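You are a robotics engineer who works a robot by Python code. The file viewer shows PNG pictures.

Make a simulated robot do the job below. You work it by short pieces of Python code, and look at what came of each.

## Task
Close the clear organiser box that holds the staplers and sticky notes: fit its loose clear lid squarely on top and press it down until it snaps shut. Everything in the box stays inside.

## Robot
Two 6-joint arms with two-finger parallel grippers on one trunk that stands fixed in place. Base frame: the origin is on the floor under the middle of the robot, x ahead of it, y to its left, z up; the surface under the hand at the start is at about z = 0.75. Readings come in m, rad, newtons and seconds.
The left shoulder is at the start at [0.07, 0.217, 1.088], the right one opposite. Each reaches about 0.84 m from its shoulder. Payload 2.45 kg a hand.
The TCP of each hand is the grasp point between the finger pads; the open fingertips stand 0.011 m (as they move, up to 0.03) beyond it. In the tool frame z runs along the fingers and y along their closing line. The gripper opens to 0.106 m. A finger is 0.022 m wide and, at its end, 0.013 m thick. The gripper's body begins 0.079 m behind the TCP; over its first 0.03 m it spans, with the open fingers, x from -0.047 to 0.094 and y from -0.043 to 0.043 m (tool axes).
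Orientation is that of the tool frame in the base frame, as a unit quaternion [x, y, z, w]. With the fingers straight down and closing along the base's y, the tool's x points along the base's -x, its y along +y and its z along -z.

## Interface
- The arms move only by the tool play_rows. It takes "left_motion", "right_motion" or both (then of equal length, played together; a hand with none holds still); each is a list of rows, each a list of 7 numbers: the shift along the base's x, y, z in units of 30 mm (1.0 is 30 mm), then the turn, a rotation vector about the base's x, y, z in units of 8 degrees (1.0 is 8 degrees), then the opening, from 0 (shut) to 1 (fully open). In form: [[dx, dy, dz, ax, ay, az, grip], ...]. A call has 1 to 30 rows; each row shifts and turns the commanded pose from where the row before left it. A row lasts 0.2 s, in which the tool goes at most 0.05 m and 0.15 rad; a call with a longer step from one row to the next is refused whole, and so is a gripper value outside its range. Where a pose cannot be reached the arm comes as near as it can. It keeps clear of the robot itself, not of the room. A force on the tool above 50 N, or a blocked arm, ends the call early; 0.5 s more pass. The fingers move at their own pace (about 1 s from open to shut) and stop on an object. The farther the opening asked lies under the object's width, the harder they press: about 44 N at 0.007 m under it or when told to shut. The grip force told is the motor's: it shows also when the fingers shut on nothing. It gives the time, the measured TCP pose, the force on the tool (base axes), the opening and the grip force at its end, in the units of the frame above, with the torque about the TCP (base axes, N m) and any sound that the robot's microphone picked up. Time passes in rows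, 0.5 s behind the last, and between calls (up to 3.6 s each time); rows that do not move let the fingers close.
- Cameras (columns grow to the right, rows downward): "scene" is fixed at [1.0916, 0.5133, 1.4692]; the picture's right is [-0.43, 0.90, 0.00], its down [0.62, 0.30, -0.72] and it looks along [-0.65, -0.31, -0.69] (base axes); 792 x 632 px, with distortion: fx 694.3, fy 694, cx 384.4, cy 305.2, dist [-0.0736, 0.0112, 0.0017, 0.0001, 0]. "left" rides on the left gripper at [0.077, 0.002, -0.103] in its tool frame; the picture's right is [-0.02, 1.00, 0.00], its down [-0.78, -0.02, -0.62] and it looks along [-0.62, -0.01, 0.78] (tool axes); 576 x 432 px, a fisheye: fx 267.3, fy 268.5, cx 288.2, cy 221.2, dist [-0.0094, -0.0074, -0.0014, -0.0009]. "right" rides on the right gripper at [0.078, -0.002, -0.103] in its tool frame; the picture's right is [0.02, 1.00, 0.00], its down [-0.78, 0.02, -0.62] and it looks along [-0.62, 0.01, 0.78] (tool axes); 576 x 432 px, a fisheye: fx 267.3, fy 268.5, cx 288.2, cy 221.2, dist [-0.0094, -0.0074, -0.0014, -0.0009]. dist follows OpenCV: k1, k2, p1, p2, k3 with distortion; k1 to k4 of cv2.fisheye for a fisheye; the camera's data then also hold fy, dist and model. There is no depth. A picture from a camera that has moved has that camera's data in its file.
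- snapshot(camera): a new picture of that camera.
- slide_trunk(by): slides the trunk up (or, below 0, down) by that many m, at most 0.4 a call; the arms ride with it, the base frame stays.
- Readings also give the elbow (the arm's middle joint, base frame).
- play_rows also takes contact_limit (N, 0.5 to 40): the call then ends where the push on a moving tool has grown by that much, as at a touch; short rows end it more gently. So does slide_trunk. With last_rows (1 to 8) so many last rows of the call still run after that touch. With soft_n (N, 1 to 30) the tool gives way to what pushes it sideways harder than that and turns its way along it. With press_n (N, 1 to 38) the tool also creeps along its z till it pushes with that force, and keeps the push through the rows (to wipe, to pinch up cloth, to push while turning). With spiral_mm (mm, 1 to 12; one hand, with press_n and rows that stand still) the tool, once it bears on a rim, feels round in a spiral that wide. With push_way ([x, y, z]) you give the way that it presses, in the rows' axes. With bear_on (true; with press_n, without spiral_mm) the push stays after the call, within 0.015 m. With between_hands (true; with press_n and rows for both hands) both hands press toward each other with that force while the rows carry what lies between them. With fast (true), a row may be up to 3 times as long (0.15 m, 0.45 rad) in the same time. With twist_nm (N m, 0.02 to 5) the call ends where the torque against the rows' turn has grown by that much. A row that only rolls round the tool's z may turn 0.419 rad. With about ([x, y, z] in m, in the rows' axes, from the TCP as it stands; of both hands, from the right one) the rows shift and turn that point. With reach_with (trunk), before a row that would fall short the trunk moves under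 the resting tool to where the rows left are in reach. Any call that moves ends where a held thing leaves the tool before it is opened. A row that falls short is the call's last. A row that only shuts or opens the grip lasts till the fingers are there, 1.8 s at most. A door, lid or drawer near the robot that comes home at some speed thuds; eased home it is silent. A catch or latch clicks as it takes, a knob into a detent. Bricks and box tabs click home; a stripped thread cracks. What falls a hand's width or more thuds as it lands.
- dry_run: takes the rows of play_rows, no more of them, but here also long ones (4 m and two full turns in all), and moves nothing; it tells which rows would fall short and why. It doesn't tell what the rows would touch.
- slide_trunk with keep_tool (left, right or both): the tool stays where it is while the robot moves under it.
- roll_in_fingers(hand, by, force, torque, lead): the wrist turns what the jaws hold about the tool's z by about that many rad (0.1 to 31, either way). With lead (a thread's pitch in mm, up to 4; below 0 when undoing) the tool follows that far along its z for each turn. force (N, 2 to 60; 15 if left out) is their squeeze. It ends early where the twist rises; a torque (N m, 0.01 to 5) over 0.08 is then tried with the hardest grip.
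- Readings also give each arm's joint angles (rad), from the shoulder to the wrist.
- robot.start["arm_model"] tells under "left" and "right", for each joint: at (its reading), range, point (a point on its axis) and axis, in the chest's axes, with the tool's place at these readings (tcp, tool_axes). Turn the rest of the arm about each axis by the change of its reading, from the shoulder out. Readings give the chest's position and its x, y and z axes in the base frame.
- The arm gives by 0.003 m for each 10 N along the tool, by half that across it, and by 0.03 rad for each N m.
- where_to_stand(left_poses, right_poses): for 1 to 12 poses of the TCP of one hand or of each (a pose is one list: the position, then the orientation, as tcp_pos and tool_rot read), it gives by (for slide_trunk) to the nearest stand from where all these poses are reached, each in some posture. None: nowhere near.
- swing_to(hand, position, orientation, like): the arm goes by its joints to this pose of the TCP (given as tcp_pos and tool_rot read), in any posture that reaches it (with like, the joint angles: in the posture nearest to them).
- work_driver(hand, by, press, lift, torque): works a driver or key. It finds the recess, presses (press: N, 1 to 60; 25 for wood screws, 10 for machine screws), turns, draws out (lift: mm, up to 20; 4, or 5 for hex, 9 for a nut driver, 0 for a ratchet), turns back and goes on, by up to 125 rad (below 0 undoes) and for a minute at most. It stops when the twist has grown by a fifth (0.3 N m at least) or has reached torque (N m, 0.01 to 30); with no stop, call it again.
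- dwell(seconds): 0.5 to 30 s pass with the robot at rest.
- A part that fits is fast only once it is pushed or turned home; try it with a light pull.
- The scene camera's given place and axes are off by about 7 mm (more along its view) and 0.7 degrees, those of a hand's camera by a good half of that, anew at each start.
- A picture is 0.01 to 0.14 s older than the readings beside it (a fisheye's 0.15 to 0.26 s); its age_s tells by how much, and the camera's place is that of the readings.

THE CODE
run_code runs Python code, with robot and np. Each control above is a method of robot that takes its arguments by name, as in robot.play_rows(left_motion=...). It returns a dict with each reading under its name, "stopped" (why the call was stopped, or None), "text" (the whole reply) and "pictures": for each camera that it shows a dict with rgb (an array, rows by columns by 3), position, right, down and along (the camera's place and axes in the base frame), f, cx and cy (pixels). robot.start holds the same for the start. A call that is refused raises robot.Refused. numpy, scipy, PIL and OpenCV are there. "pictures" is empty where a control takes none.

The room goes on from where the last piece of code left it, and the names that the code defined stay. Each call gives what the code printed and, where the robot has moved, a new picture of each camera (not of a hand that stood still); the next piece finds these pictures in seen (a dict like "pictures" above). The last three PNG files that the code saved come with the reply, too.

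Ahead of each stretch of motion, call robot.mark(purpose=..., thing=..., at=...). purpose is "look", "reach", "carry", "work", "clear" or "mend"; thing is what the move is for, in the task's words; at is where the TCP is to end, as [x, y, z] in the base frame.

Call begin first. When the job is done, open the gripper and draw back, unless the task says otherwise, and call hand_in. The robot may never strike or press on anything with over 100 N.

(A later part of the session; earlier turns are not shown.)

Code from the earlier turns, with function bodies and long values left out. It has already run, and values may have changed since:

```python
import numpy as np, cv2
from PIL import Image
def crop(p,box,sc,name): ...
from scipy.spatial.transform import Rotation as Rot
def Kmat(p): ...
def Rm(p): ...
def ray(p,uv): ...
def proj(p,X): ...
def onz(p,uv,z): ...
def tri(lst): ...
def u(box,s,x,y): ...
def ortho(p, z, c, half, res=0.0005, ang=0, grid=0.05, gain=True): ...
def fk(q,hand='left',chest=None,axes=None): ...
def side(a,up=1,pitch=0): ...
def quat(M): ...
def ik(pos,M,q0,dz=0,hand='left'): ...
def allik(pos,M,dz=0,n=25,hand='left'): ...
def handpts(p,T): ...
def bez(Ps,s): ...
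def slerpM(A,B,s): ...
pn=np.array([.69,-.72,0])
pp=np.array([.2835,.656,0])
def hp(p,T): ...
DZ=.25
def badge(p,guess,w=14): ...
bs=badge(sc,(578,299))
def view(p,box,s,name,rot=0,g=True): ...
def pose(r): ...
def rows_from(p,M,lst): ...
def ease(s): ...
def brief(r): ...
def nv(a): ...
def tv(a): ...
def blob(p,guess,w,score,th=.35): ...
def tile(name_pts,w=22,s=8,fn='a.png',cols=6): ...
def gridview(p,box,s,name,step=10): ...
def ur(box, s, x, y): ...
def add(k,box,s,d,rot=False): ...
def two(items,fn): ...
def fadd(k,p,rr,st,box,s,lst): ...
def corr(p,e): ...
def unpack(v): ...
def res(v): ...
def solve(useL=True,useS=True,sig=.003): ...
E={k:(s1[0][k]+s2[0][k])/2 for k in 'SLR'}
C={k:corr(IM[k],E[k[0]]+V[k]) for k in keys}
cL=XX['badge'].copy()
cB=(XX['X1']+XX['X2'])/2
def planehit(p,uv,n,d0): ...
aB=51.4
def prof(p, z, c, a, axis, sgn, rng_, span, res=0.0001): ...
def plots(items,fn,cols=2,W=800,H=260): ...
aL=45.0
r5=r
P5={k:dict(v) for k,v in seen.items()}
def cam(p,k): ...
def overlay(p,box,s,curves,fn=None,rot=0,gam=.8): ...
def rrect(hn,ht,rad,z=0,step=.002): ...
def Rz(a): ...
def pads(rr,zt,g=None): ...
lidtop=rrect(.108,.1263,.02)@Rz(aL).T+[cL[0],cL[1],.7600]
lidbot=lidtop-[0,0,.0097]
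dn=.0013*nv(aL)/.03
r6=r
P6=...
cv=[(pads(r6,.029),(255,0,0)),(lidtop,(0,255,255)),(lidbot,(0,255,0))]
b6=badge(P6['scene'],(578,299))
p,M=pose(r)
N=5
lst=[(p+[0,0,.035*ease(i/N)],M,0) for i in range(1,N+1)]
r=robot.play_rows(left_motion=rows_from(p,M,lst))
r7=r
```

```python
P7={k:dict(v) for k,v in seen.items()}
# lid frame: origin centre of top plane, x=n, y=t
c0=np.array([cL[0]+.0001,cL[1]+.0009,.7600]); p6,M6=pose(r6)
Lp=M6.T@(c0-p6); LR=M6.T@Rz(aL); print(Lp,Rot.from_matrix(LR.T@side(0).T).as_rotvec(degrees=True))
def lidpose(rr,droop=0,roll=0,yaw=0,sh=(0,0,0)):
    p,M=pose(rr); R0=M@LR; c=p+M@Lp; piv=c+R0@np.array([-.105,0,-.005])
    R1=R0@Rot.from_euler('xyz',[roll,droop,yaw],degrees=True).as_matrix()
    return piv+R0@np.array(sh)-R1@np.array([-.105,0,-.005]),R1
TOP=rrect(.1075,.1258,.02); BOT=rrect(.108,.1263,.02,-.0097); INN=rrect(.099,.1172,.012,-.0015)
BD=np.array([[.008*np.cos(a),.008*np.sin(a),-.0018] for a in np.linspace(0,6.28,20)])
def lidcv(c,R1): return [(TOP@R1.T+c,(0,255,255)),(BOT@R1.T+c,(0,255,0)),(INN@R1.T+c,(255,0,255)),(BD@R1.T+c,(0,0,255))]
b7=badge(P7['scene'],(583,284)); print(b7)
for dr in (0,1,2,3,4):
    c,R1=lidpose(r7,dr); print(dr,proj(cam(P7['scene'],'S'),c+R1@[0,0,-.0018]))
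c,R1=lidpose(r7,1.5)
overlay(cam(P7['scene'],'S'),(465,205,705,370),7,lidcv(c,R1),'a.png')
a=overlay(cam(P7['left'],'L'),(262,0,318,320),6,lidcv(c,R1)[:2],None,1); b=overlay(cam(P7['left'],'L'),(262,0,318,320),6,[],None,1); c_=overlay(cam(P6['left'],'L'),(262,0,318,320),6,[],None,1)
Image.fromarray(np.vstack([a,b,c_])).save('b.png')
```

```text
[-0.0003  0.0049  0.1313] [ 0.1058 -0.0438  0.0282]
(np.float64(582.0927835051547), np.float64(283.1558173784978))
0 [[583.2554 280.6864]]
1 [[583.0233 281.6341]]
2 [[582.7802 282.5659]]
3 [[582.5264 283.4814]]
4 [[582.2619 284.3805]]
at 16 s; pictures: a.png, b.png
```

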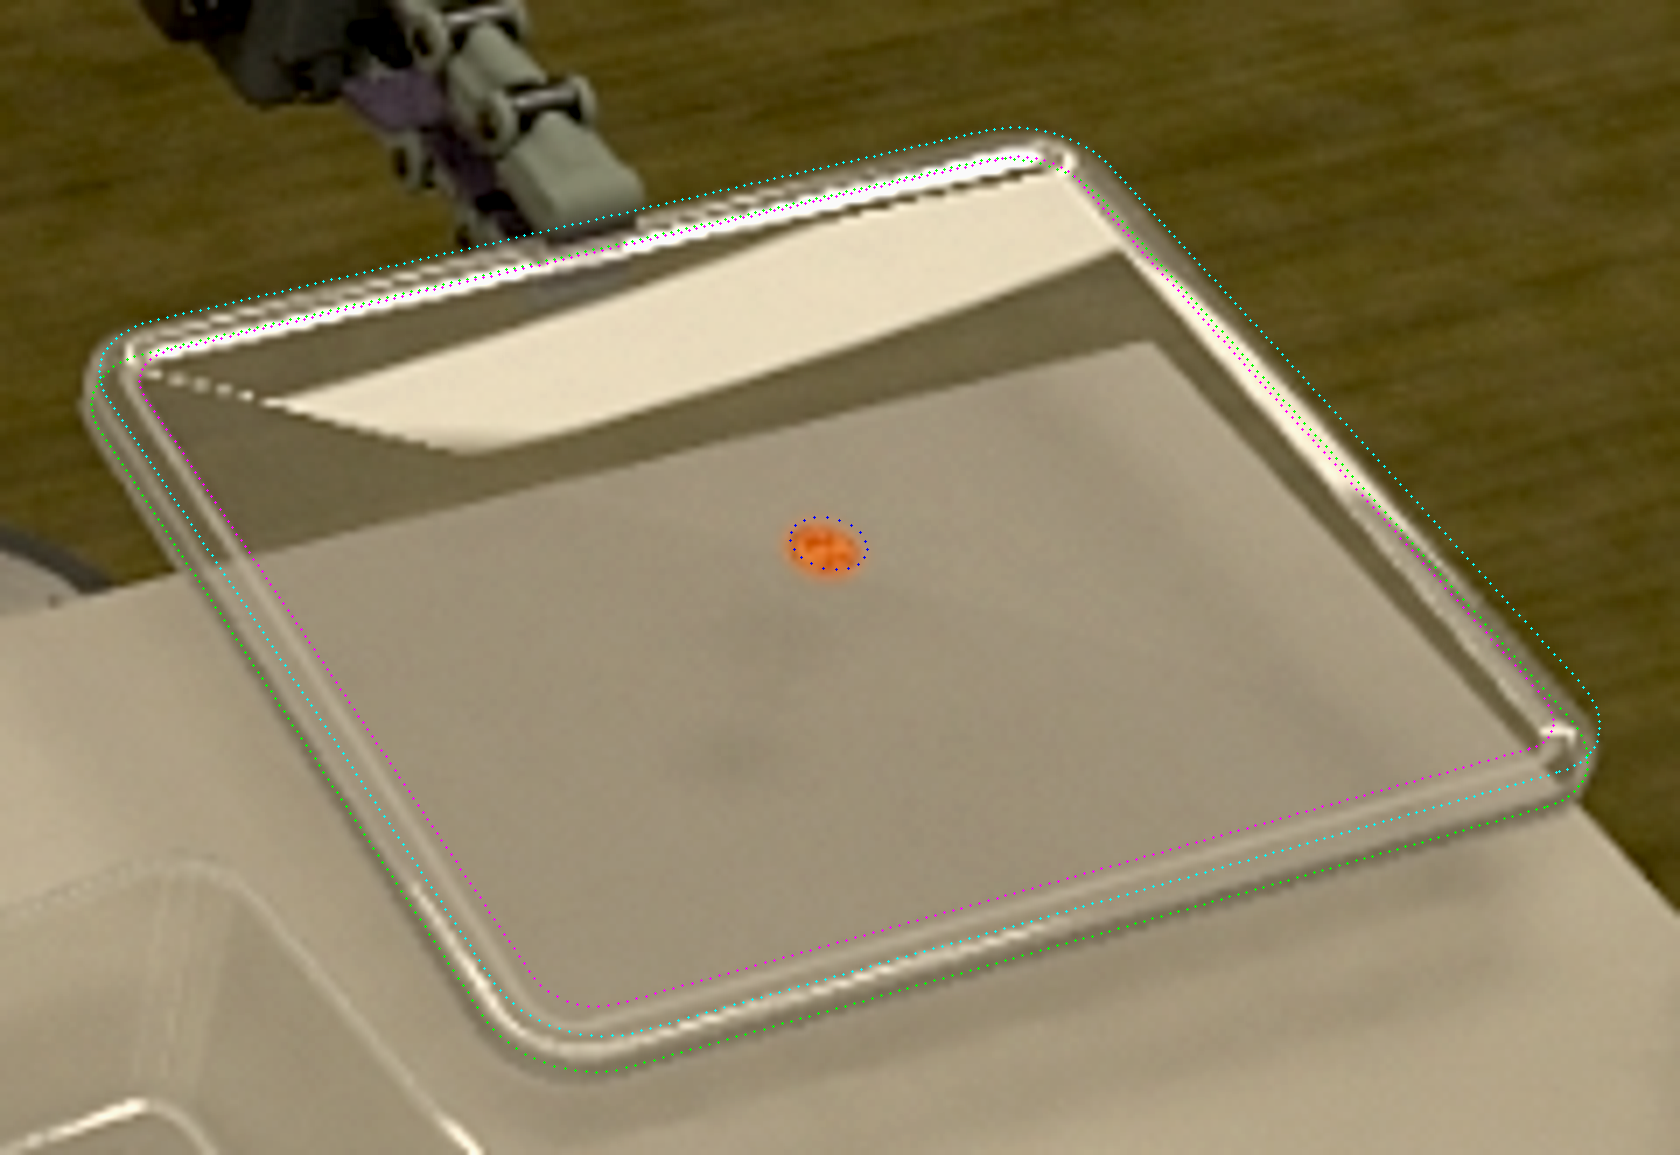

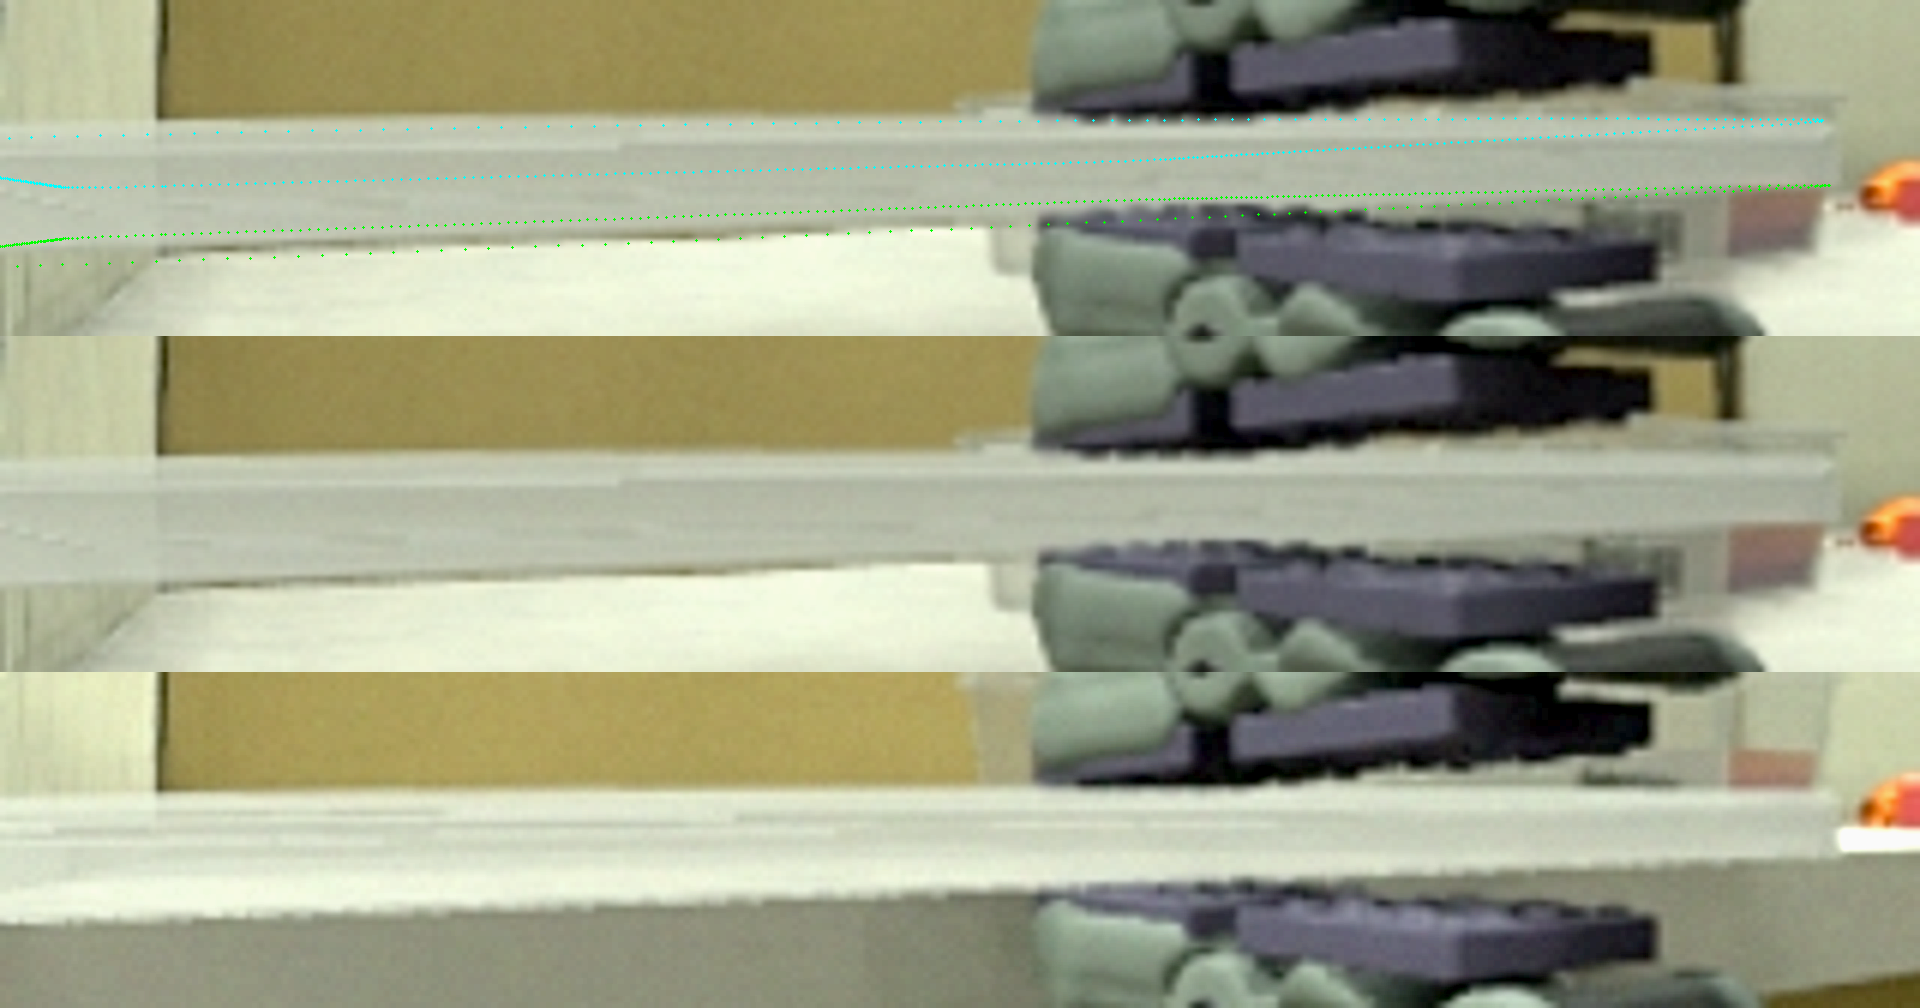

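```python
def avg(camn,n=6):
    ps=[robot.snapshot(camera=camn)['pictures'][camn] for _ in range(n)]
    p=dict(ps[0]); p['rgb']=np.mean([q['rgb'] for q in ps],0).round().astype('u1'); return p
S7=cam(avg('scene'),'S')
it=[]
for nm,ax,sg,rg,sps in (('box far',0,1,(.093,.115),((-.1,-.06),(-.03,.02),(.06,.1))),('box near',0,-1,(.093,.115),((-.1,-.06),(-.03,.02),(.06,.1))),('box left',1,1,(.112,.134),((-.08,-.05),(.03,.05),(.06,.085))),('box right',1,-1,(.112,.134),((-.085,-.06),(-.03,.0),(.05,.085)))):
    it.append((nm,[(str(i),)+prof(S7,.807,cB,aB,ax,sg,rg,sp) for i,sp in enumerate(sps)]))
for nm,ax,sg,rg,sp,ks in (('box far',0,1,(.093,.115),(-.03,.03),('L1','L0','R0','R1')),('box near',0,-1,(.093,.115),(.05,.1),('L1','L0','R0','R1')),('box left',1,1,(.112,.134),(.02,.08),('L1','L0','R0','R1')),('box right',1,-1,(.112,.134),(.02,.08),('L1','L0','R0','R1'))):
    it.append((nm,[(k,)+prof(C[k],.807,cB,aB,ax,sg,rg,sp) for k in ks]))
plots(it,'a.png')
it=[]
for nm,ax,sg,rg,sps in (('div long',0,1,(-.01,.01),((.05,.07),(.08,.105),(-.02,.02))),('div A',1,1,(.031,.051),((-.09,-.06),(.02,.04),(.06,.085))),('div B',1,-1,(.031,.051),((-.09,-.06),(.02,.04),(.06,.085)))):
    it.append((nm,[(str(i),)+prof(S7,.8005,cB,aB,ax,sg,rg,sp) for i,sp in enumerate(sps)]))
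plots(it,'b.png')
```

```text
at 16 s; pictures: a.png, b.png
```

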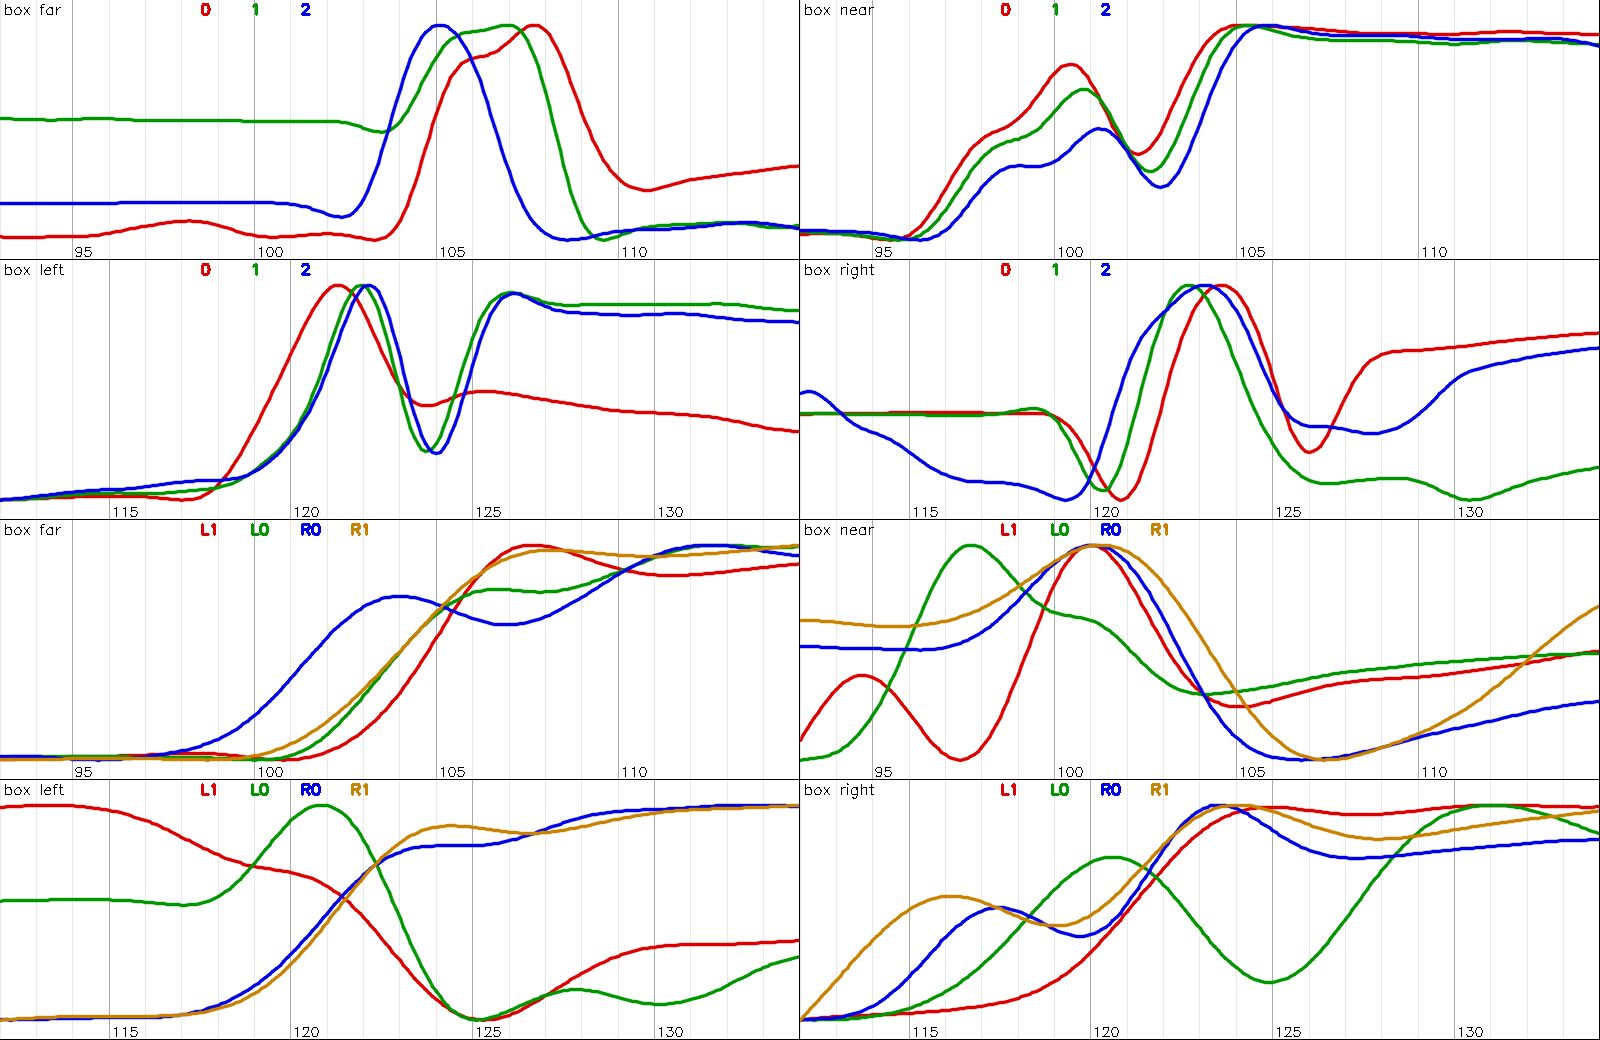

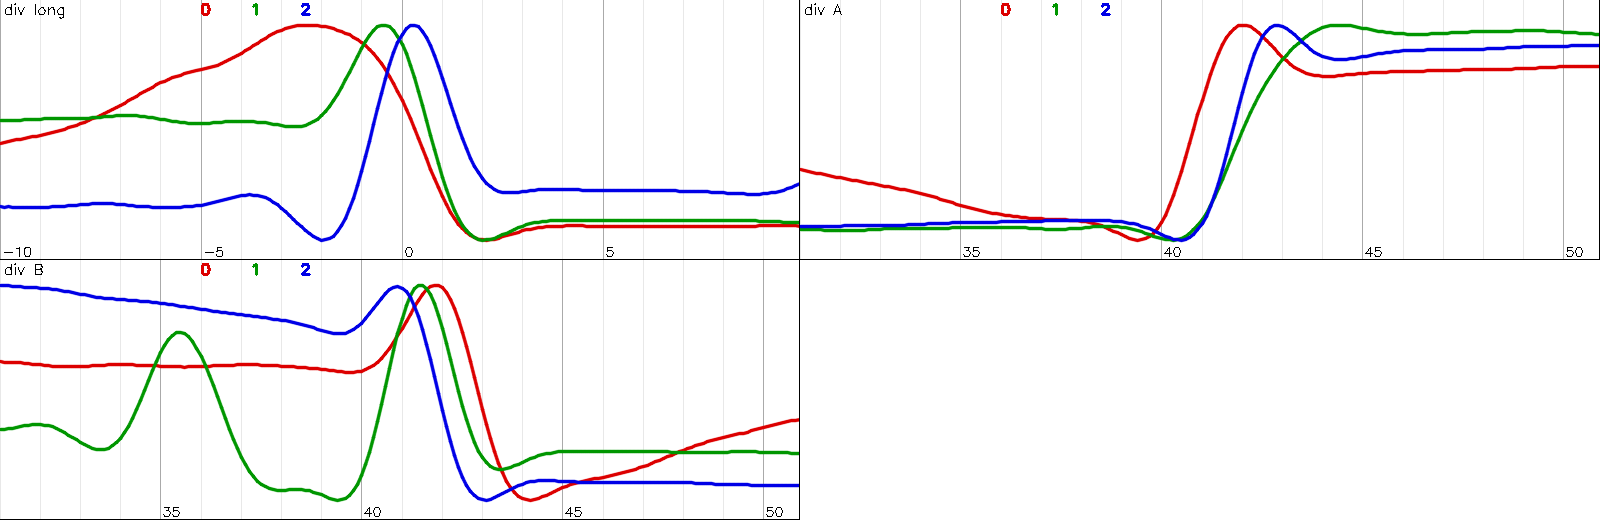

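```python
cB2=cB+.0021*nv(aB)-.0002*tv(aB); cB2[2]=.809; aB2=51.73; print(cB2)
DROOP=2.0
def tool_for(nearbot_z,dn=0,dt=0,up=0,yaw=None,roll=0):
    # tool pose that puts the lid over the box; up = far edge raised (deg)
    yaw=aB2 if yaw is None else yaw
    R1=Rz(yaw)@Rot.from_euler('xyz',[roll,-up,0],degrees=True).as_matrix()
    nb=cB2+(dn-.108)*nv(aB2)+dt*tv(aB2); nb[2]=nearbot_z
    piv=nb+R1@np.array([.003,0,.0047])
    R0=R1@Rot.from_euler('xyz',[0,DROOP,0],degrees=True).as_matrix().T
    c=piv-R0@np.array([-.105,0,-.005]); M=R0@LR.T
    return c-M@Lp,M
pt,Mt=tool_for(.826,-.007,0,1.8); print(pt,Mt[:,2])
p,M=pose(r); N=20
lst=[]
for i in range(1,N+1):
    s=ease(i/N); lst.append((bez([p,p+[0.0,-.005,.085],[.30,.29,.885],[pt[0]-.03,pt[1]-.01,.865],pt],s),slerpM(M,Mt,min(1,s/.8)),0))
rows=rows_from(p,M,lst); d=robot.dry_run(left_motion=rows); print(d['text'])
RIM=rrect(.105,.124,.018)@Rz(aB2).T+cB2
for a,b,_ in lst:
    c,R1=lidpose({'left_tcp_pos':a,'left_tool_rot':quat(b)},DROOP); l=(RIM-c)@R1; under=(np.abs(l[:,0])<.118)&(np.abs(l[:,1])<.136)
    print(a.round(3),'clear',(-l[under,2].max()-.0097).round(4) if under.any() else None,'tip n',((a+.03*b[:,2]-cB2)@nv(aB2)).round(4))
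```

```text
[0.6052 0.3681 0.809 ]
[0.5193 0.2596 0.829 ] [0.6176 0.7836 0.067 ]
left hand would fall short: row 8, 9, 10, 11, 12, 13, 14, 15, 16, 17, 18 (row 8: the arm would meet the robot's body; short by 0.019 m and 0.0 rad; another posture of the arm reaches the last pose; with reach_with the robot looks for a place from which the rows are in reach)
[0.198 0.354 0.798] clear None tip n -0.2335
[0.199 0.353 0.808] clear None tip n -0.2336
[0.203 0.35  0.818] clear None tip n -0.2334
[0.209 0.347 0.829] clear None tip n -0.2325
[0.219 0.341 0.84 ] clear None tip n -0.2306
[0.233 0.334 0.849] clear 0.0327 tip n -0.2273
[0.251 0.326 0.857] clear 0.0418 tip n -0.2224
[0.274 0.317 0.863] clear 0.0489 tip n -0.2157
[0.3   0.307 0.867] clear 0.0539 tip n -0.2071
[0.329 0.297 0.868] clear 0.0562 tip n -0.197
[0.359 0.288 0.868] clear 0.0564 tip n -0.1855
[0.39  0.279 0.866] clear 0.0547 tip n -0.1732
[0.419 0.272 0.862] clear 0.0514 tip n -0.1608
[0.446 0.266 0.858] clear 0.0469 tip n -0.1488
[0.469 0.262 0.852] clear 0.0416 tip n -0.1379
[0.487 0.259 0.847] clear 0.0357 tip n -0.1285
[0.501 0.258 0.841] clear 0.0301 tip n -0.1208
[0.51  0.258 0.836] clear 0.0249 tip n -0.115
[0.516 0.259 0.832] clear 0.0205 tip n -0.111
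[0.519 0.26  0.829] clear 0.0173 tip n -0.1085
at 16 s; pictures: scene
```

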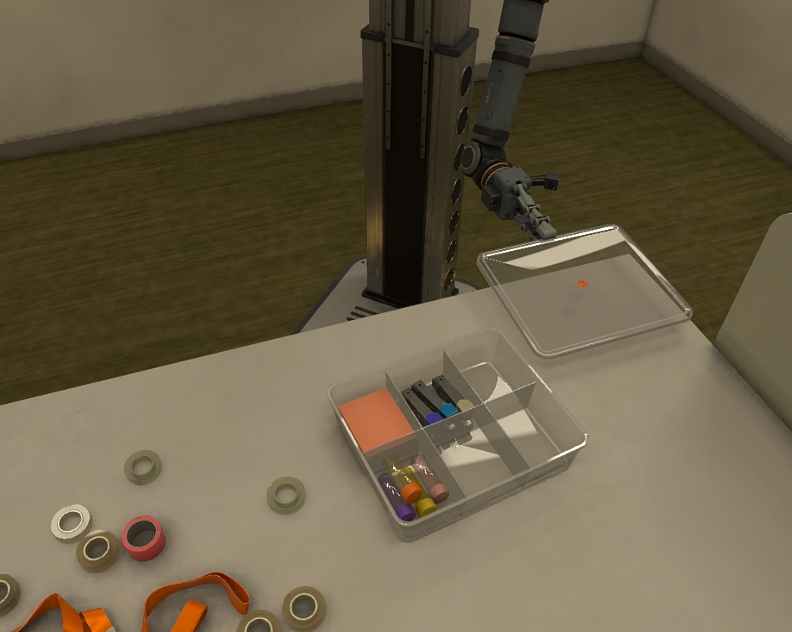

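```python
def mk(y1,y2,s0):
    lst=[]
    for i in range(1,N+1):
        s=ease(i/N); w=np.clip((s-s0)/(.95-s0),0,1); w=3*w*w-2*w**3
        Mi=slerpM(side(45,1,-3.8*min(1,s/.4)),side(aB2,1,-3.8*min(1,s/.4)),w)
        Mi=Mi@slerpM(side(45).T@M,side(aB2,1,-3.8).T@Mt,s)
        lst.append((bez([p,p+[0.0,0,.085],[.32,y1,.885],[pt[0]-.02,y2,.87],pt],s),Mi,0))
    return lst
for y1,y2,s0 in ((.35,.29,.5),(.37,.31,.55),(.39,.32,.6)):
    lst=mk(y1,y2,s0); rows=rows_from(p,M,lst); d=robot.dry_run(left_motion=rows); print(y1,y2,d['text'])
    if 'every row' in d['text']: break
for a,b,_ in lst:
    c,R1=lidpose({'left_tcp_pos':a,'left_tool_rot':quat(b)},DROOP); l=(RIM-c)@R1; under=(np.abs(l[:,0])<.118)&(np.abs(l[:,1])<.136)
    print(a.round(3),'clear',(-l[under,2].max()-.0097).round(4) if under.any() else None,'tip n',((a+.03*b[:,2]-cB2)@nv(aB2)).round(4),'panel',((TOP@R1.T+c-pp)@pn).min().round(3))
```

```text
0.35 0.29 left hand would fall short: row 14, 15, 16, 17, 18, 19, 20 (row 14: the arm would meet the robot's body; short by 0.022 m and 0.017 rad; another posture of the arm reaches the last pose; with reach_with the robot looks for a place from which the rows are in reach)
0.37 0.31 left hand would fall short: row 16, 17, 18, 19, 20 (row 16: the arm would meet the robot's body; short by 0.019 m and 0.017 rad; another posture of the arm reaches the last pose; with reach_with the robot looks for a place from which the rows are in reach)
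0.39 0.32 left hand would fall short: row 17, 18, 19, 20 (row 17: the arm would meet the robot's body; short by 0.018 m and 0.017 rad; another posture of the arm reaches the last pose; with reach_with the robot looks for a place from which the rows are in reach)
[0.198 0.355 0.798] clear None tip n -0.2329 panel 0.028
[0.199 0.355 0.808] clear None tip n -0.2315 panel 0.029
[0.203 0.356 0.818] clear None tip n -0.2284 panel 0.031
[0.211 0.357 0.829] clear None tip n -0.223 panel 0.035
[0.222 0.359 0.84 ] clear None tip n -0.215 panel 0.042
[0.237 0.36  0.85 ] clear 0.0379 tip n -0.2044 panel 0.051
[0.257 0.361 0.858] clear 0.0469 tip n -0.1915 panel 0.065
[0.281 0.36  0.864] clear 0.0539 tip n -0.1771 panel 0.082
[0.309 0.358 0.868] clear 0.0579 tip n -0.1618 panel 0.103
[0.339 0.353 0.87 ] clear 0.0593 tip n -0.1467 panel 0.126
[0.37  0.347 0.869] clear 0.0587 tip n -0.1327 panel 0.153
[0.4   0.338 0.868] clear 0.0563 tip n -0.1206 panel 0.179
[0.429 0.328 0.864] clear 0.0526 tip n -0.1109 panel 0.202
[0.454 0.316 0.86 ] clear 0.0478 tip n -0.1041 panel 0.222
[0.476 0.305 0.854] clear 0.0423 tip n -0.1002 panel 0.24
[0.492 0.293 0.849] clear 0.0365 tip n -0.099 panel 0.255
[0.505 0.282 0.843] clear 0.0308 tip n -0.1001 panel 0.268
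[0.512 0.273 0.837] clear 0.0254 tip n -0.1025 panel 0.28
[0.517 0.265 0.833] clear 0.0208 tip n -0.1056 panel 0.288
[0.519 0.26  0.829] clear 0.0173 tip n -0.1085 panel 0.294
at 16 s; pictures: scene
```

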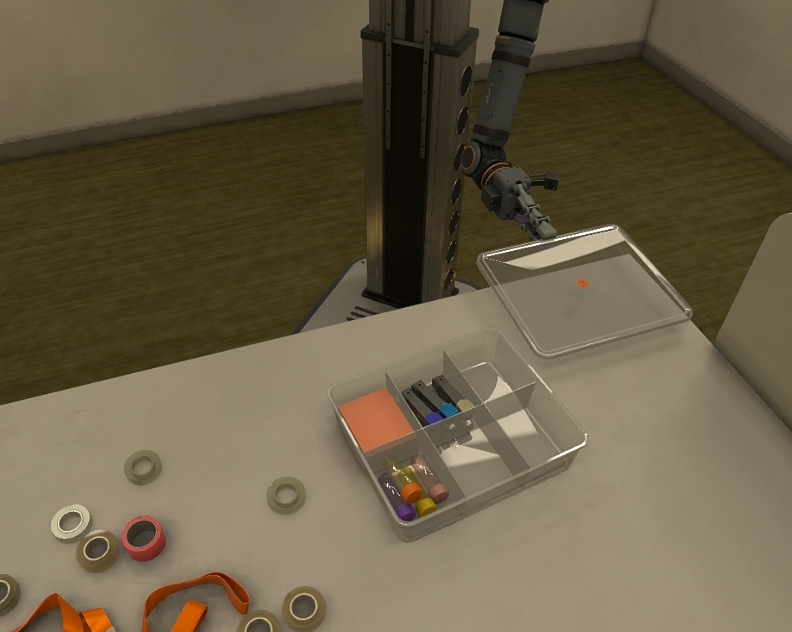

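```python
def test(seq):
    try: return robot.dry_run(left_motion=rows_from(p,M,[(a,b,0) for a,b in seq]))['text']
    except robot.Refused as e: return 'refused '+str(e)
def qof(a,b,dz=DZ): return ik(a,b,[0,-.1,0,1,-2.3,-1,.9],dz)
for i in (14,15,16,17,19): print(i+1,qof(*lst[i][:2]))
l0=[(bez([p,p+[0.0,-.005,.085],[.30,.29,.885],[pt[0]-.03,pt[1]-.01,.865],pt],ease(i/N)),slerpM(M,Mt,min(1,ease(i/N)/.8))) for i in range(1,N+1)]
for i in (5,6,7,12,17,18): print('first',i+1,qof(*l0[i]))
pf,Mf=tool_for(.803,0,0,0)
via=(np.array([.45,.38,.85]),side(45))
for dzz in (.06,.04,.02,0,-.03,-.06,-.1,-.15,-.2,-.3):
    o=np.array([0,0,-dzz]); q,e=qof(pf+o,Mf)
    print(dzz,q.round(2),round(e,4),test([(via[0]+o,via[1]),(pf+o,Mf)]))
print(robot.where_to_stand(left_poses=[list(np.r_[pf,quat(Mf)]),list(np.r_[pt,quat(Mt)])])['text'])
```

```text
15 (array([-0.0501, -0.1574,  0.    ,  1.0258, -2.188 , -1.1156,  0.7074]), np.float64(3.3525195610514315e-12))
16 (array([ 0.0525, -0.1752,  0.    ,  0.879 , -2.187 , -1.1787,  0.7248]), np.float64(4.99441675841433e-11))
17 (array([ 0.1481, -0.1882,  0.    ,  0.7272, -2.1876, -1.2397,  0.7575]), np.float64(3.587048820799331e-11))
18 (array([ 0.2364, -0.1972,  0.    ,  0.5741, -2.19  , -1.2958,  0.8024]), np.float64(1.1918606483828813e-10))
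20 (array([ 0.4418, -0.2065,  0.    ,  0.1907, -2.184 , -1.4169,  0.9399]), np.float64(0.001071606807591003))
first 6 (array([-0.7546, -0.1182,  0.    ,  1.497 , -2.2998, -1.1156,  0.977 ]), np.float64(3.2226698220245738e-09))
first 7 (array([-0.7289, -0.149 ,  0.    ,  1.5219, -2.3049, -1.0951,  0.9285]), np.float64(3.1771950153681965e-10))
first 8 (array([-0.6842, -0.1814,  0.    ,  1.5274, -2.3099, -1.0783,  0.8779]), np.float64(5.23576088511097e-12))
first 13 (array([-0.2325, -0.2599,  0.    ,  1.2044, -2.2677, -1.1383,  0.6871]), np.float64(4.444654798972364e-09))
first 18 (array([ 0.2555, -0.2196,  0.    ,  0.5284, -2.2009, -1.3288,  0.8121]), np.float64(1.8279075299306002e-08))
first 19 (array([ 0.3448, -0.2121,  0.    ,  0.3698, -2.1932, -1.3719,  0.8705]), np.float64(2.3817667675297343e-08))
0.06 [ 0.4  -0.17  0.    0.19 -2.16 -1.22  0.99] 0.046 left hand would fall short: row 2 (row 2: the arm is stretched; short by 0.094 m and 0.07 rad; no clear posture reaches the last pose from here; with reach_with the robot looks for a place from which the rows are in reach)
0.04 [ 0.41 -0.18  0.    0.19 -2.16 -1.27  0.98] 0.034 left hand would fall short: row 2 (row 2: the arm is stretched; short by 0.067 m and 0.052 rad; no clear posture reaches the last pose from here; it does with the tool turned by [-0.279, 0.244, -0.367] rad about the base axes; with reach_with the robot looks for a place from which the rows are in reach)
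0.02 [ 0.42 -0.18  0.    0.19 -2.16 -1.31  0.96] 0.0223 left hand would fall short: row 2 (row 2: the arm is stretched; short by 0.042 m and 0.035 rad; no clear posture reaches the last pose from here; it does with the tool turned by [-0.279, 0.244, -0.367] rad about the base axes; with reach_with the robot looks for a place from which the rows are in reach)
0 [ 0.44 -0.19  0.    0.19 -2.16 -1.35  0.95] 0.0107 left hand would fall short: row 2 (row 2: the arm is stretched; short by 0.02 m and 0.017 rad; no clear posture reaches the last pose from here; it does with the tool turned by [-0.279, 0.244, -0.367] rad about the base axes; with reach_with the robot looks for a place from which the rows are in reach)
-0.03 [ 0.27 -0.21  0.    0.54 -2.16 -1.28  0.78] 0.0 left hand would fall short: row 2 (row 2: the arm would meet the robot's body; short by 0.035 m and 0.035 rad; no clear posture reaches the last pose from here; it does with the tool turned by [0.017, 0.017, -0.524] rad about the base axes; with reach_with the robot looks for a place from which the rows are in reach)
-0.06 [ 0.13 -0.23  0.    0.86 -2.15 -1.18  0.63] 0.0 left hand would fall short: row 2 (row 2: the arm would meet the robot's body; short by 0.049 m and 0.035 rad; the last pose is in reach with the trunk moved by -0.8 m; with reach_with the robot looks for a place from which the rows are in reach)
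-0.1 [ 0.03 -0.27  0.    1.12 -2.13 -1.09  0.48] 0.0 left hand would fall short: row 2 (row 2: the arm would meet the robot's body; short by 0.064 m and 0.052 rad; the last pose is in reach with the trunk moved by -0.8 m; with reach_with the robot looks for a place from which the rows are in reach)
-0.15 [-0.05 -0.32  0.    1.37 -2.1  -1.    0.31] 0.0 left hand would fall short: row 2 (row 2: the arm would meet the robot's body; short by 0.083 m and 0.07 rad; the last pose is in reach with the trunk moved by -0.75 m; with reach_with the robot looks for a place from which the rows are in reach)
-0.2 [-0.1  -0.38  0.    1.57 -2.08 -0.91  0.16] 0.0 left hand would fall short: row 2 (row 2: the arm would meet the robot's body; short by 0.094 m and 0.07 rad; the last pose is in reach with the trunk moved by -0.7 m; with reach_with the robot looks for a place from which the rows are in reach)
-0.3 [-0.1  -0.4   0.    1.82 -1.96 -0.77 -0.1 ] 0.0281 left hand would fall short: row 2 (row 2: the arm would meet the robot's body; short by 0.114 m and 0.105 rad; the last pose is in reach with the trunk moved by -0.6 m; with reach_with the robot looks for a place from which the rows are in reach)
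by: None
at 16 s; pictures: scene
```

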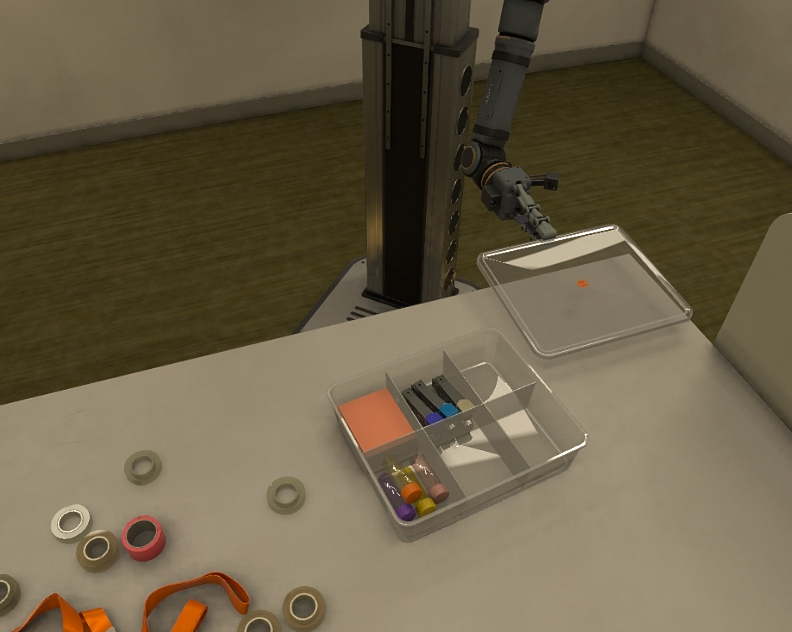

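```python
for off in (.05,.06,.07,.08,.09):
    o=off*tv(aB2)
    seq=[(np.array([.42,.36,.86])+o,side(45)),(tool_for(.835,-.012,0,1.8)[0]+o,Mt),(pt+o,Mt),(tool_for(.803,-.007,0,1.8)[0]+o,Mt),(pf+o,Mf),(pf+o-[0,0,.005],Mf)]
    print(off,[ (qof(a,b)[0][[1,3]].round(3).tolist()) for a,b in seq[1:]],test(seq))
    print('    ',robot.where_to_stand(left_poses=[list(np.r_[a,quat(b)]) for a,b in seq[1:]])['text'])
```

```text
0.05 [[-0.188, 0.832], [-0.174, 0.737], [-0.159, 0.384], [-0.155, 0.521], [-0.151, 0.419]] left hand would fall short: row 2 (row 2: the arm would meet the robot's body; short by 0.009 m and 0.0 rad; another posture of the arm reaches the last pose; with reach_with the robot looks for a place from which the rows are in reach)
     by: None
0.06 [[-0.18, 0.878], [-0.166, 0.789], [-0.152, 0.497], [-0.147, 0.599], [-0.144, 0.521]] every row is in reach
     by: None
0.07 [[-0.171, 0.919], [-0.158, 0.836], [-0.144, 0.577], [-0.139, 0.662], [-0.136, 0.596]] every row is in reach
     by: None
0.08 [[-0.162, 0.958], [-0.149, 0.878], [-0.136, 0.641], [-0.13, 0.717], [-0.127, 0.658]] every row is in reach
     by: None
0.09 [[-0.152, 0.993], [-0.139, 0.916], [-0.127, 0.695], [-0.121, 0.764], [-0.119, 0.711]] every row is in reach
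     by: None
at 16 s; pictures: scene
```

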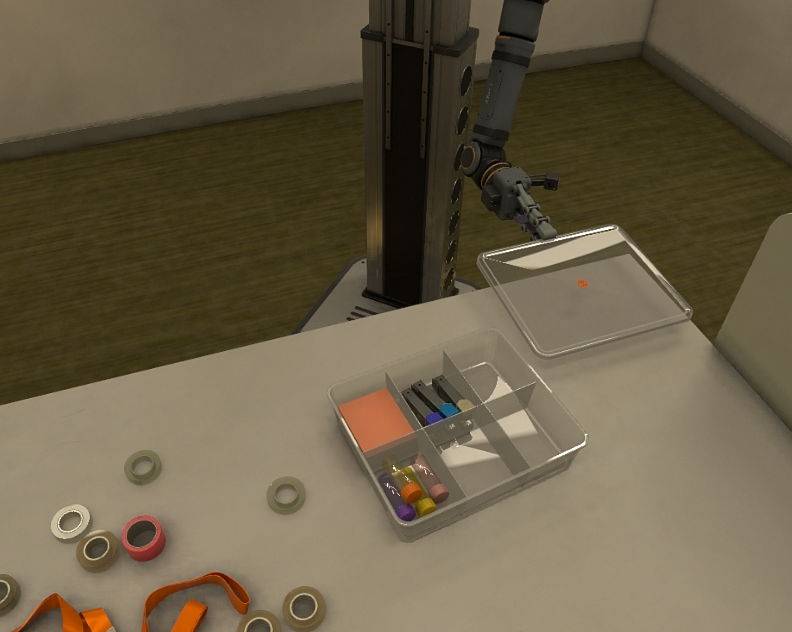

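```python
ph,Mh=tool_for(.826,-.007,0,1.8)
for off in (.0,.02,.03,.04,.05,.06,.07,.08,.09,.10,.12):
    o=off*tv(aB2)+[0,0,.02]
    print(off,qof(ph+o,Mh)[0][[0,1,3]].round(3),test([(ph+[0,0,.02]+.14*tv(aB2),Mh),(ph+o,Mh)])[:110],'|',robot.where_to_stand(left_poses=[list(np.r_[ph+o,quat(Mh)])])['text'],robot.where_to_stand(left_poses=[list(np.r_[pf+off*tv(aB2),quat(Mf)])])['text'])
```

```text
0.0 [ 0.224 -0.223  0.632] left hand would fall short: row 2 (row 2: the arm would meet the robot's body; short by 0.062 m and 0.0 rad; n | by: None by: None
0.02 [ 0.131 -0.211  0.767] left hand would fall short: row 2 (row 2: the arm would meet the robot's body; short by 0.041 m and 0.0 rad; n | by: None by: None
0.03 [ 0.091 -0.203  0.822] left hand would fall short: row 2 (row 2: the arm would meet the robot's body; short by 0.032 m and 0.0 rad; n | by: None by: None
0.04 [ 0.053 -0.196  0.871] left hand would fall short: row 2 (row 2: the arm would meet the robot's body; short by 0.021 m and 0.0 rad; n | by: None by: None
0.05 [ 0.018 -0.188  0.916] left hand would fall short: row 2 (row 2: the arm would meet the robot's body; short by 0.01 m and 0.0 rad; no | by: None by: None
0.06 [-0.015 -0.179  0.957] every row is in reach | by: None by: None
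0.07 [-0.047 -0.17   0.996] every row is in reach | by: -0.8 by: None
0.08 [-0.077 -0.16   1.031] every row is in reach | by: -0.8 by: None
0.09 [-0.106 -0.15   1.064] every row is in reach | by: -0.8 by: None
0.1 [-0.134 -0.139  1.095] every row is in reach | by: -0.8 by: -0.1
0.12 [-0.188 -0.117  1.151] every row is in reach | by: -0.8 by: -0.1
at 16 s; pictures: scene
```

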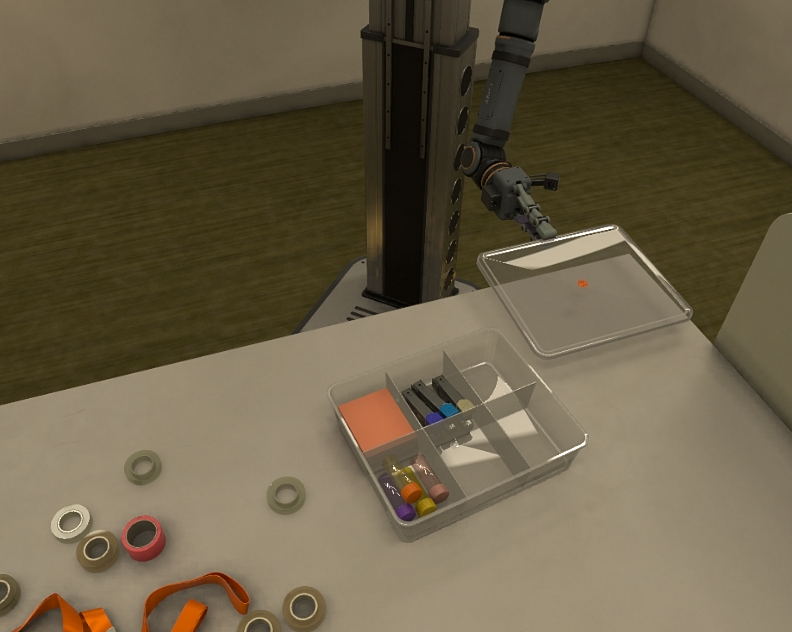

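```python
OFF=.075
pg=p6+OFF*tv(aL)
chk=test([(p6,M6),(pg,M6),(pg+[0,0,.05],M6),(pg+[.05,0,.105],M6),(np.array([.36,.37,.87]),M6),(pt+OFF*tv(aB2)+[0,0,.01],Mt),(pf+OFF*tv(aB2),Mf)]); print(chk)
assert 'every row' in chk
robot.mark(purpose='mend',thing='clear lid',at=[float(v) for v in pg])
p,M=pose(r); N=5
lst=[(p+(p6-p)*ease(i/N),M,0) for i in range(1,N+1)]+[(p6,M,.2)]
r=robot.play_rows(left_motion=rows_from(p,M,lst)); brief(r)
assert r['left_grip_width']>.017 and not r['stopped']
p,M=pose(r); N=6
lst=[(p+(pg-p)*ease(i/N),slerpM(M,side(aL),i/N),.2) for i in range(1,N+1)]
r=robot.play_rows(left_motion=rows_from(p,M,lst)); brief(r); r8=r
```

```text
every row is in reach
{'stopped': None, 'clock': 17.8, 'left_tcp_pos': [0.1972, 0.3551, 0.7541], 'left_tool_rot': [0.271, 0.653, 0.654, 0.27], 'left_wrist_force': [0.6, -0.3, 0.5], 'left_torque': [-0.01, 0.0, -0.02], 'left_grip_width': 0.0208, 'left_grasp_force': 0.2, 'left_joint angles': [-0.51, -0.031, 0.0, 0.885, -2.342, -1.326, 1.283], "left joints allow a turn about the tool's z of": [4.189, -1.745]}
>> left joints allow a turn about the tool's z of: [4.189, -1.745]
{'stopped': None, 'clock': 19.5, 'left_tcp_pos': [0.1442, 0.4053, 0.7559], 'left_tool_rot': [0.272, 0.652, 0.654, 0.27], 'left_wrist_force': [-0.3, 0.1, -0.1], 'left_torque': [0.03, 0.01, 0.0], 'left_grip_width': 0.0208, 'left_grasp_force': 0.0, 'left_joint angles': [-0.585, 0.066, 0.0, 0.853, -2.297, -1.351, 1.405], "left joints allow a turn about the tool's z of": [4.363, -1.571]}
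>> left joints allow a turn about the tool's z of: [4.363, -1.571]
at 20 s; pictures: scene, left
```

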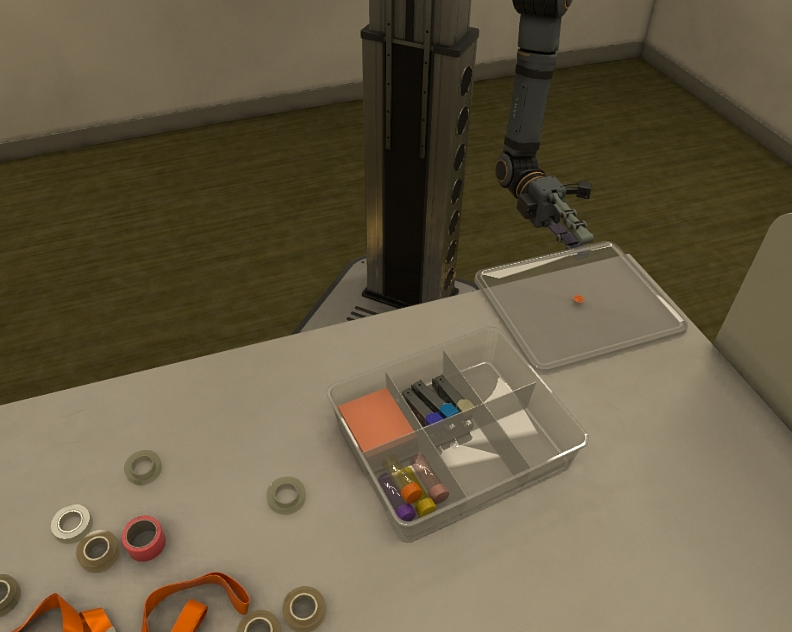

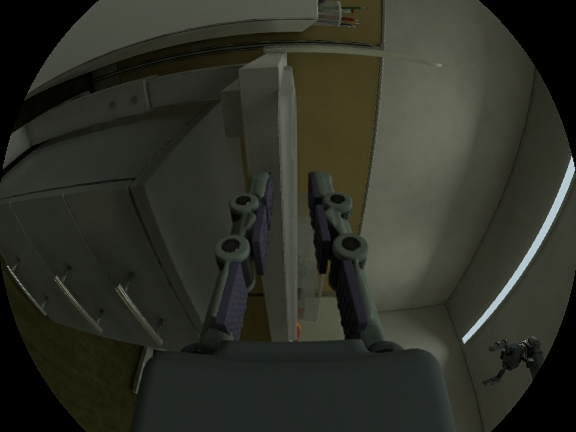

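```python
P8={'scene':cam(avg('scene'),'S'),'left':cam(avg('left'),'L')}
b8=badge(P8['scene'],(578,299)); c8=onz(P8['scene'],b8,.7582)[0]; print(b8,c8-cL)
p,M=pose(r); print('overlap',(p+.03*M[:,2]-c8)@nv(aL)+.108,'t',(p-c8)@tv(aL))
c8[2]=.76
overlay(P8['left'],(250,40,335,345),6,lidcv(c8,Rz(aL))[:2]+[(pads(r8,.03),(255,0,0))],'a.png',1)
overlay(P8['scene'],(465,215,700,380),7,lidcv(c8,Rz(aL))+[(pads(r8,.03),(255,0,0))],'b.png')
it=[]
S0=C['S']
for nm,ax,sg,rg,sps in (('lid far',0,1,(.09,.118),((-.1,-.06),(.06,.1))),('lid right',1,-1,(.108,.136),((-.06,-.03),(.05,.08)))):
    it.append((nm,[(k+str(i),)+prof(pp_,.7595,cL,45.0,ax,sg,rg,sp) for i,sp in enumerate(sps) for k,pp_ in (('o',S0),('n',P8['scene']))]))
plots(it,'c.png')
```

```text
(np.float64(578.172706595906), np.float64(298.185746777862)) [0.0002 0.0008 0.    ]
overlap 0.005273552216269545 t 0.07411310816878819
at 20 s; pictures: a.png, b.png, c.png
```

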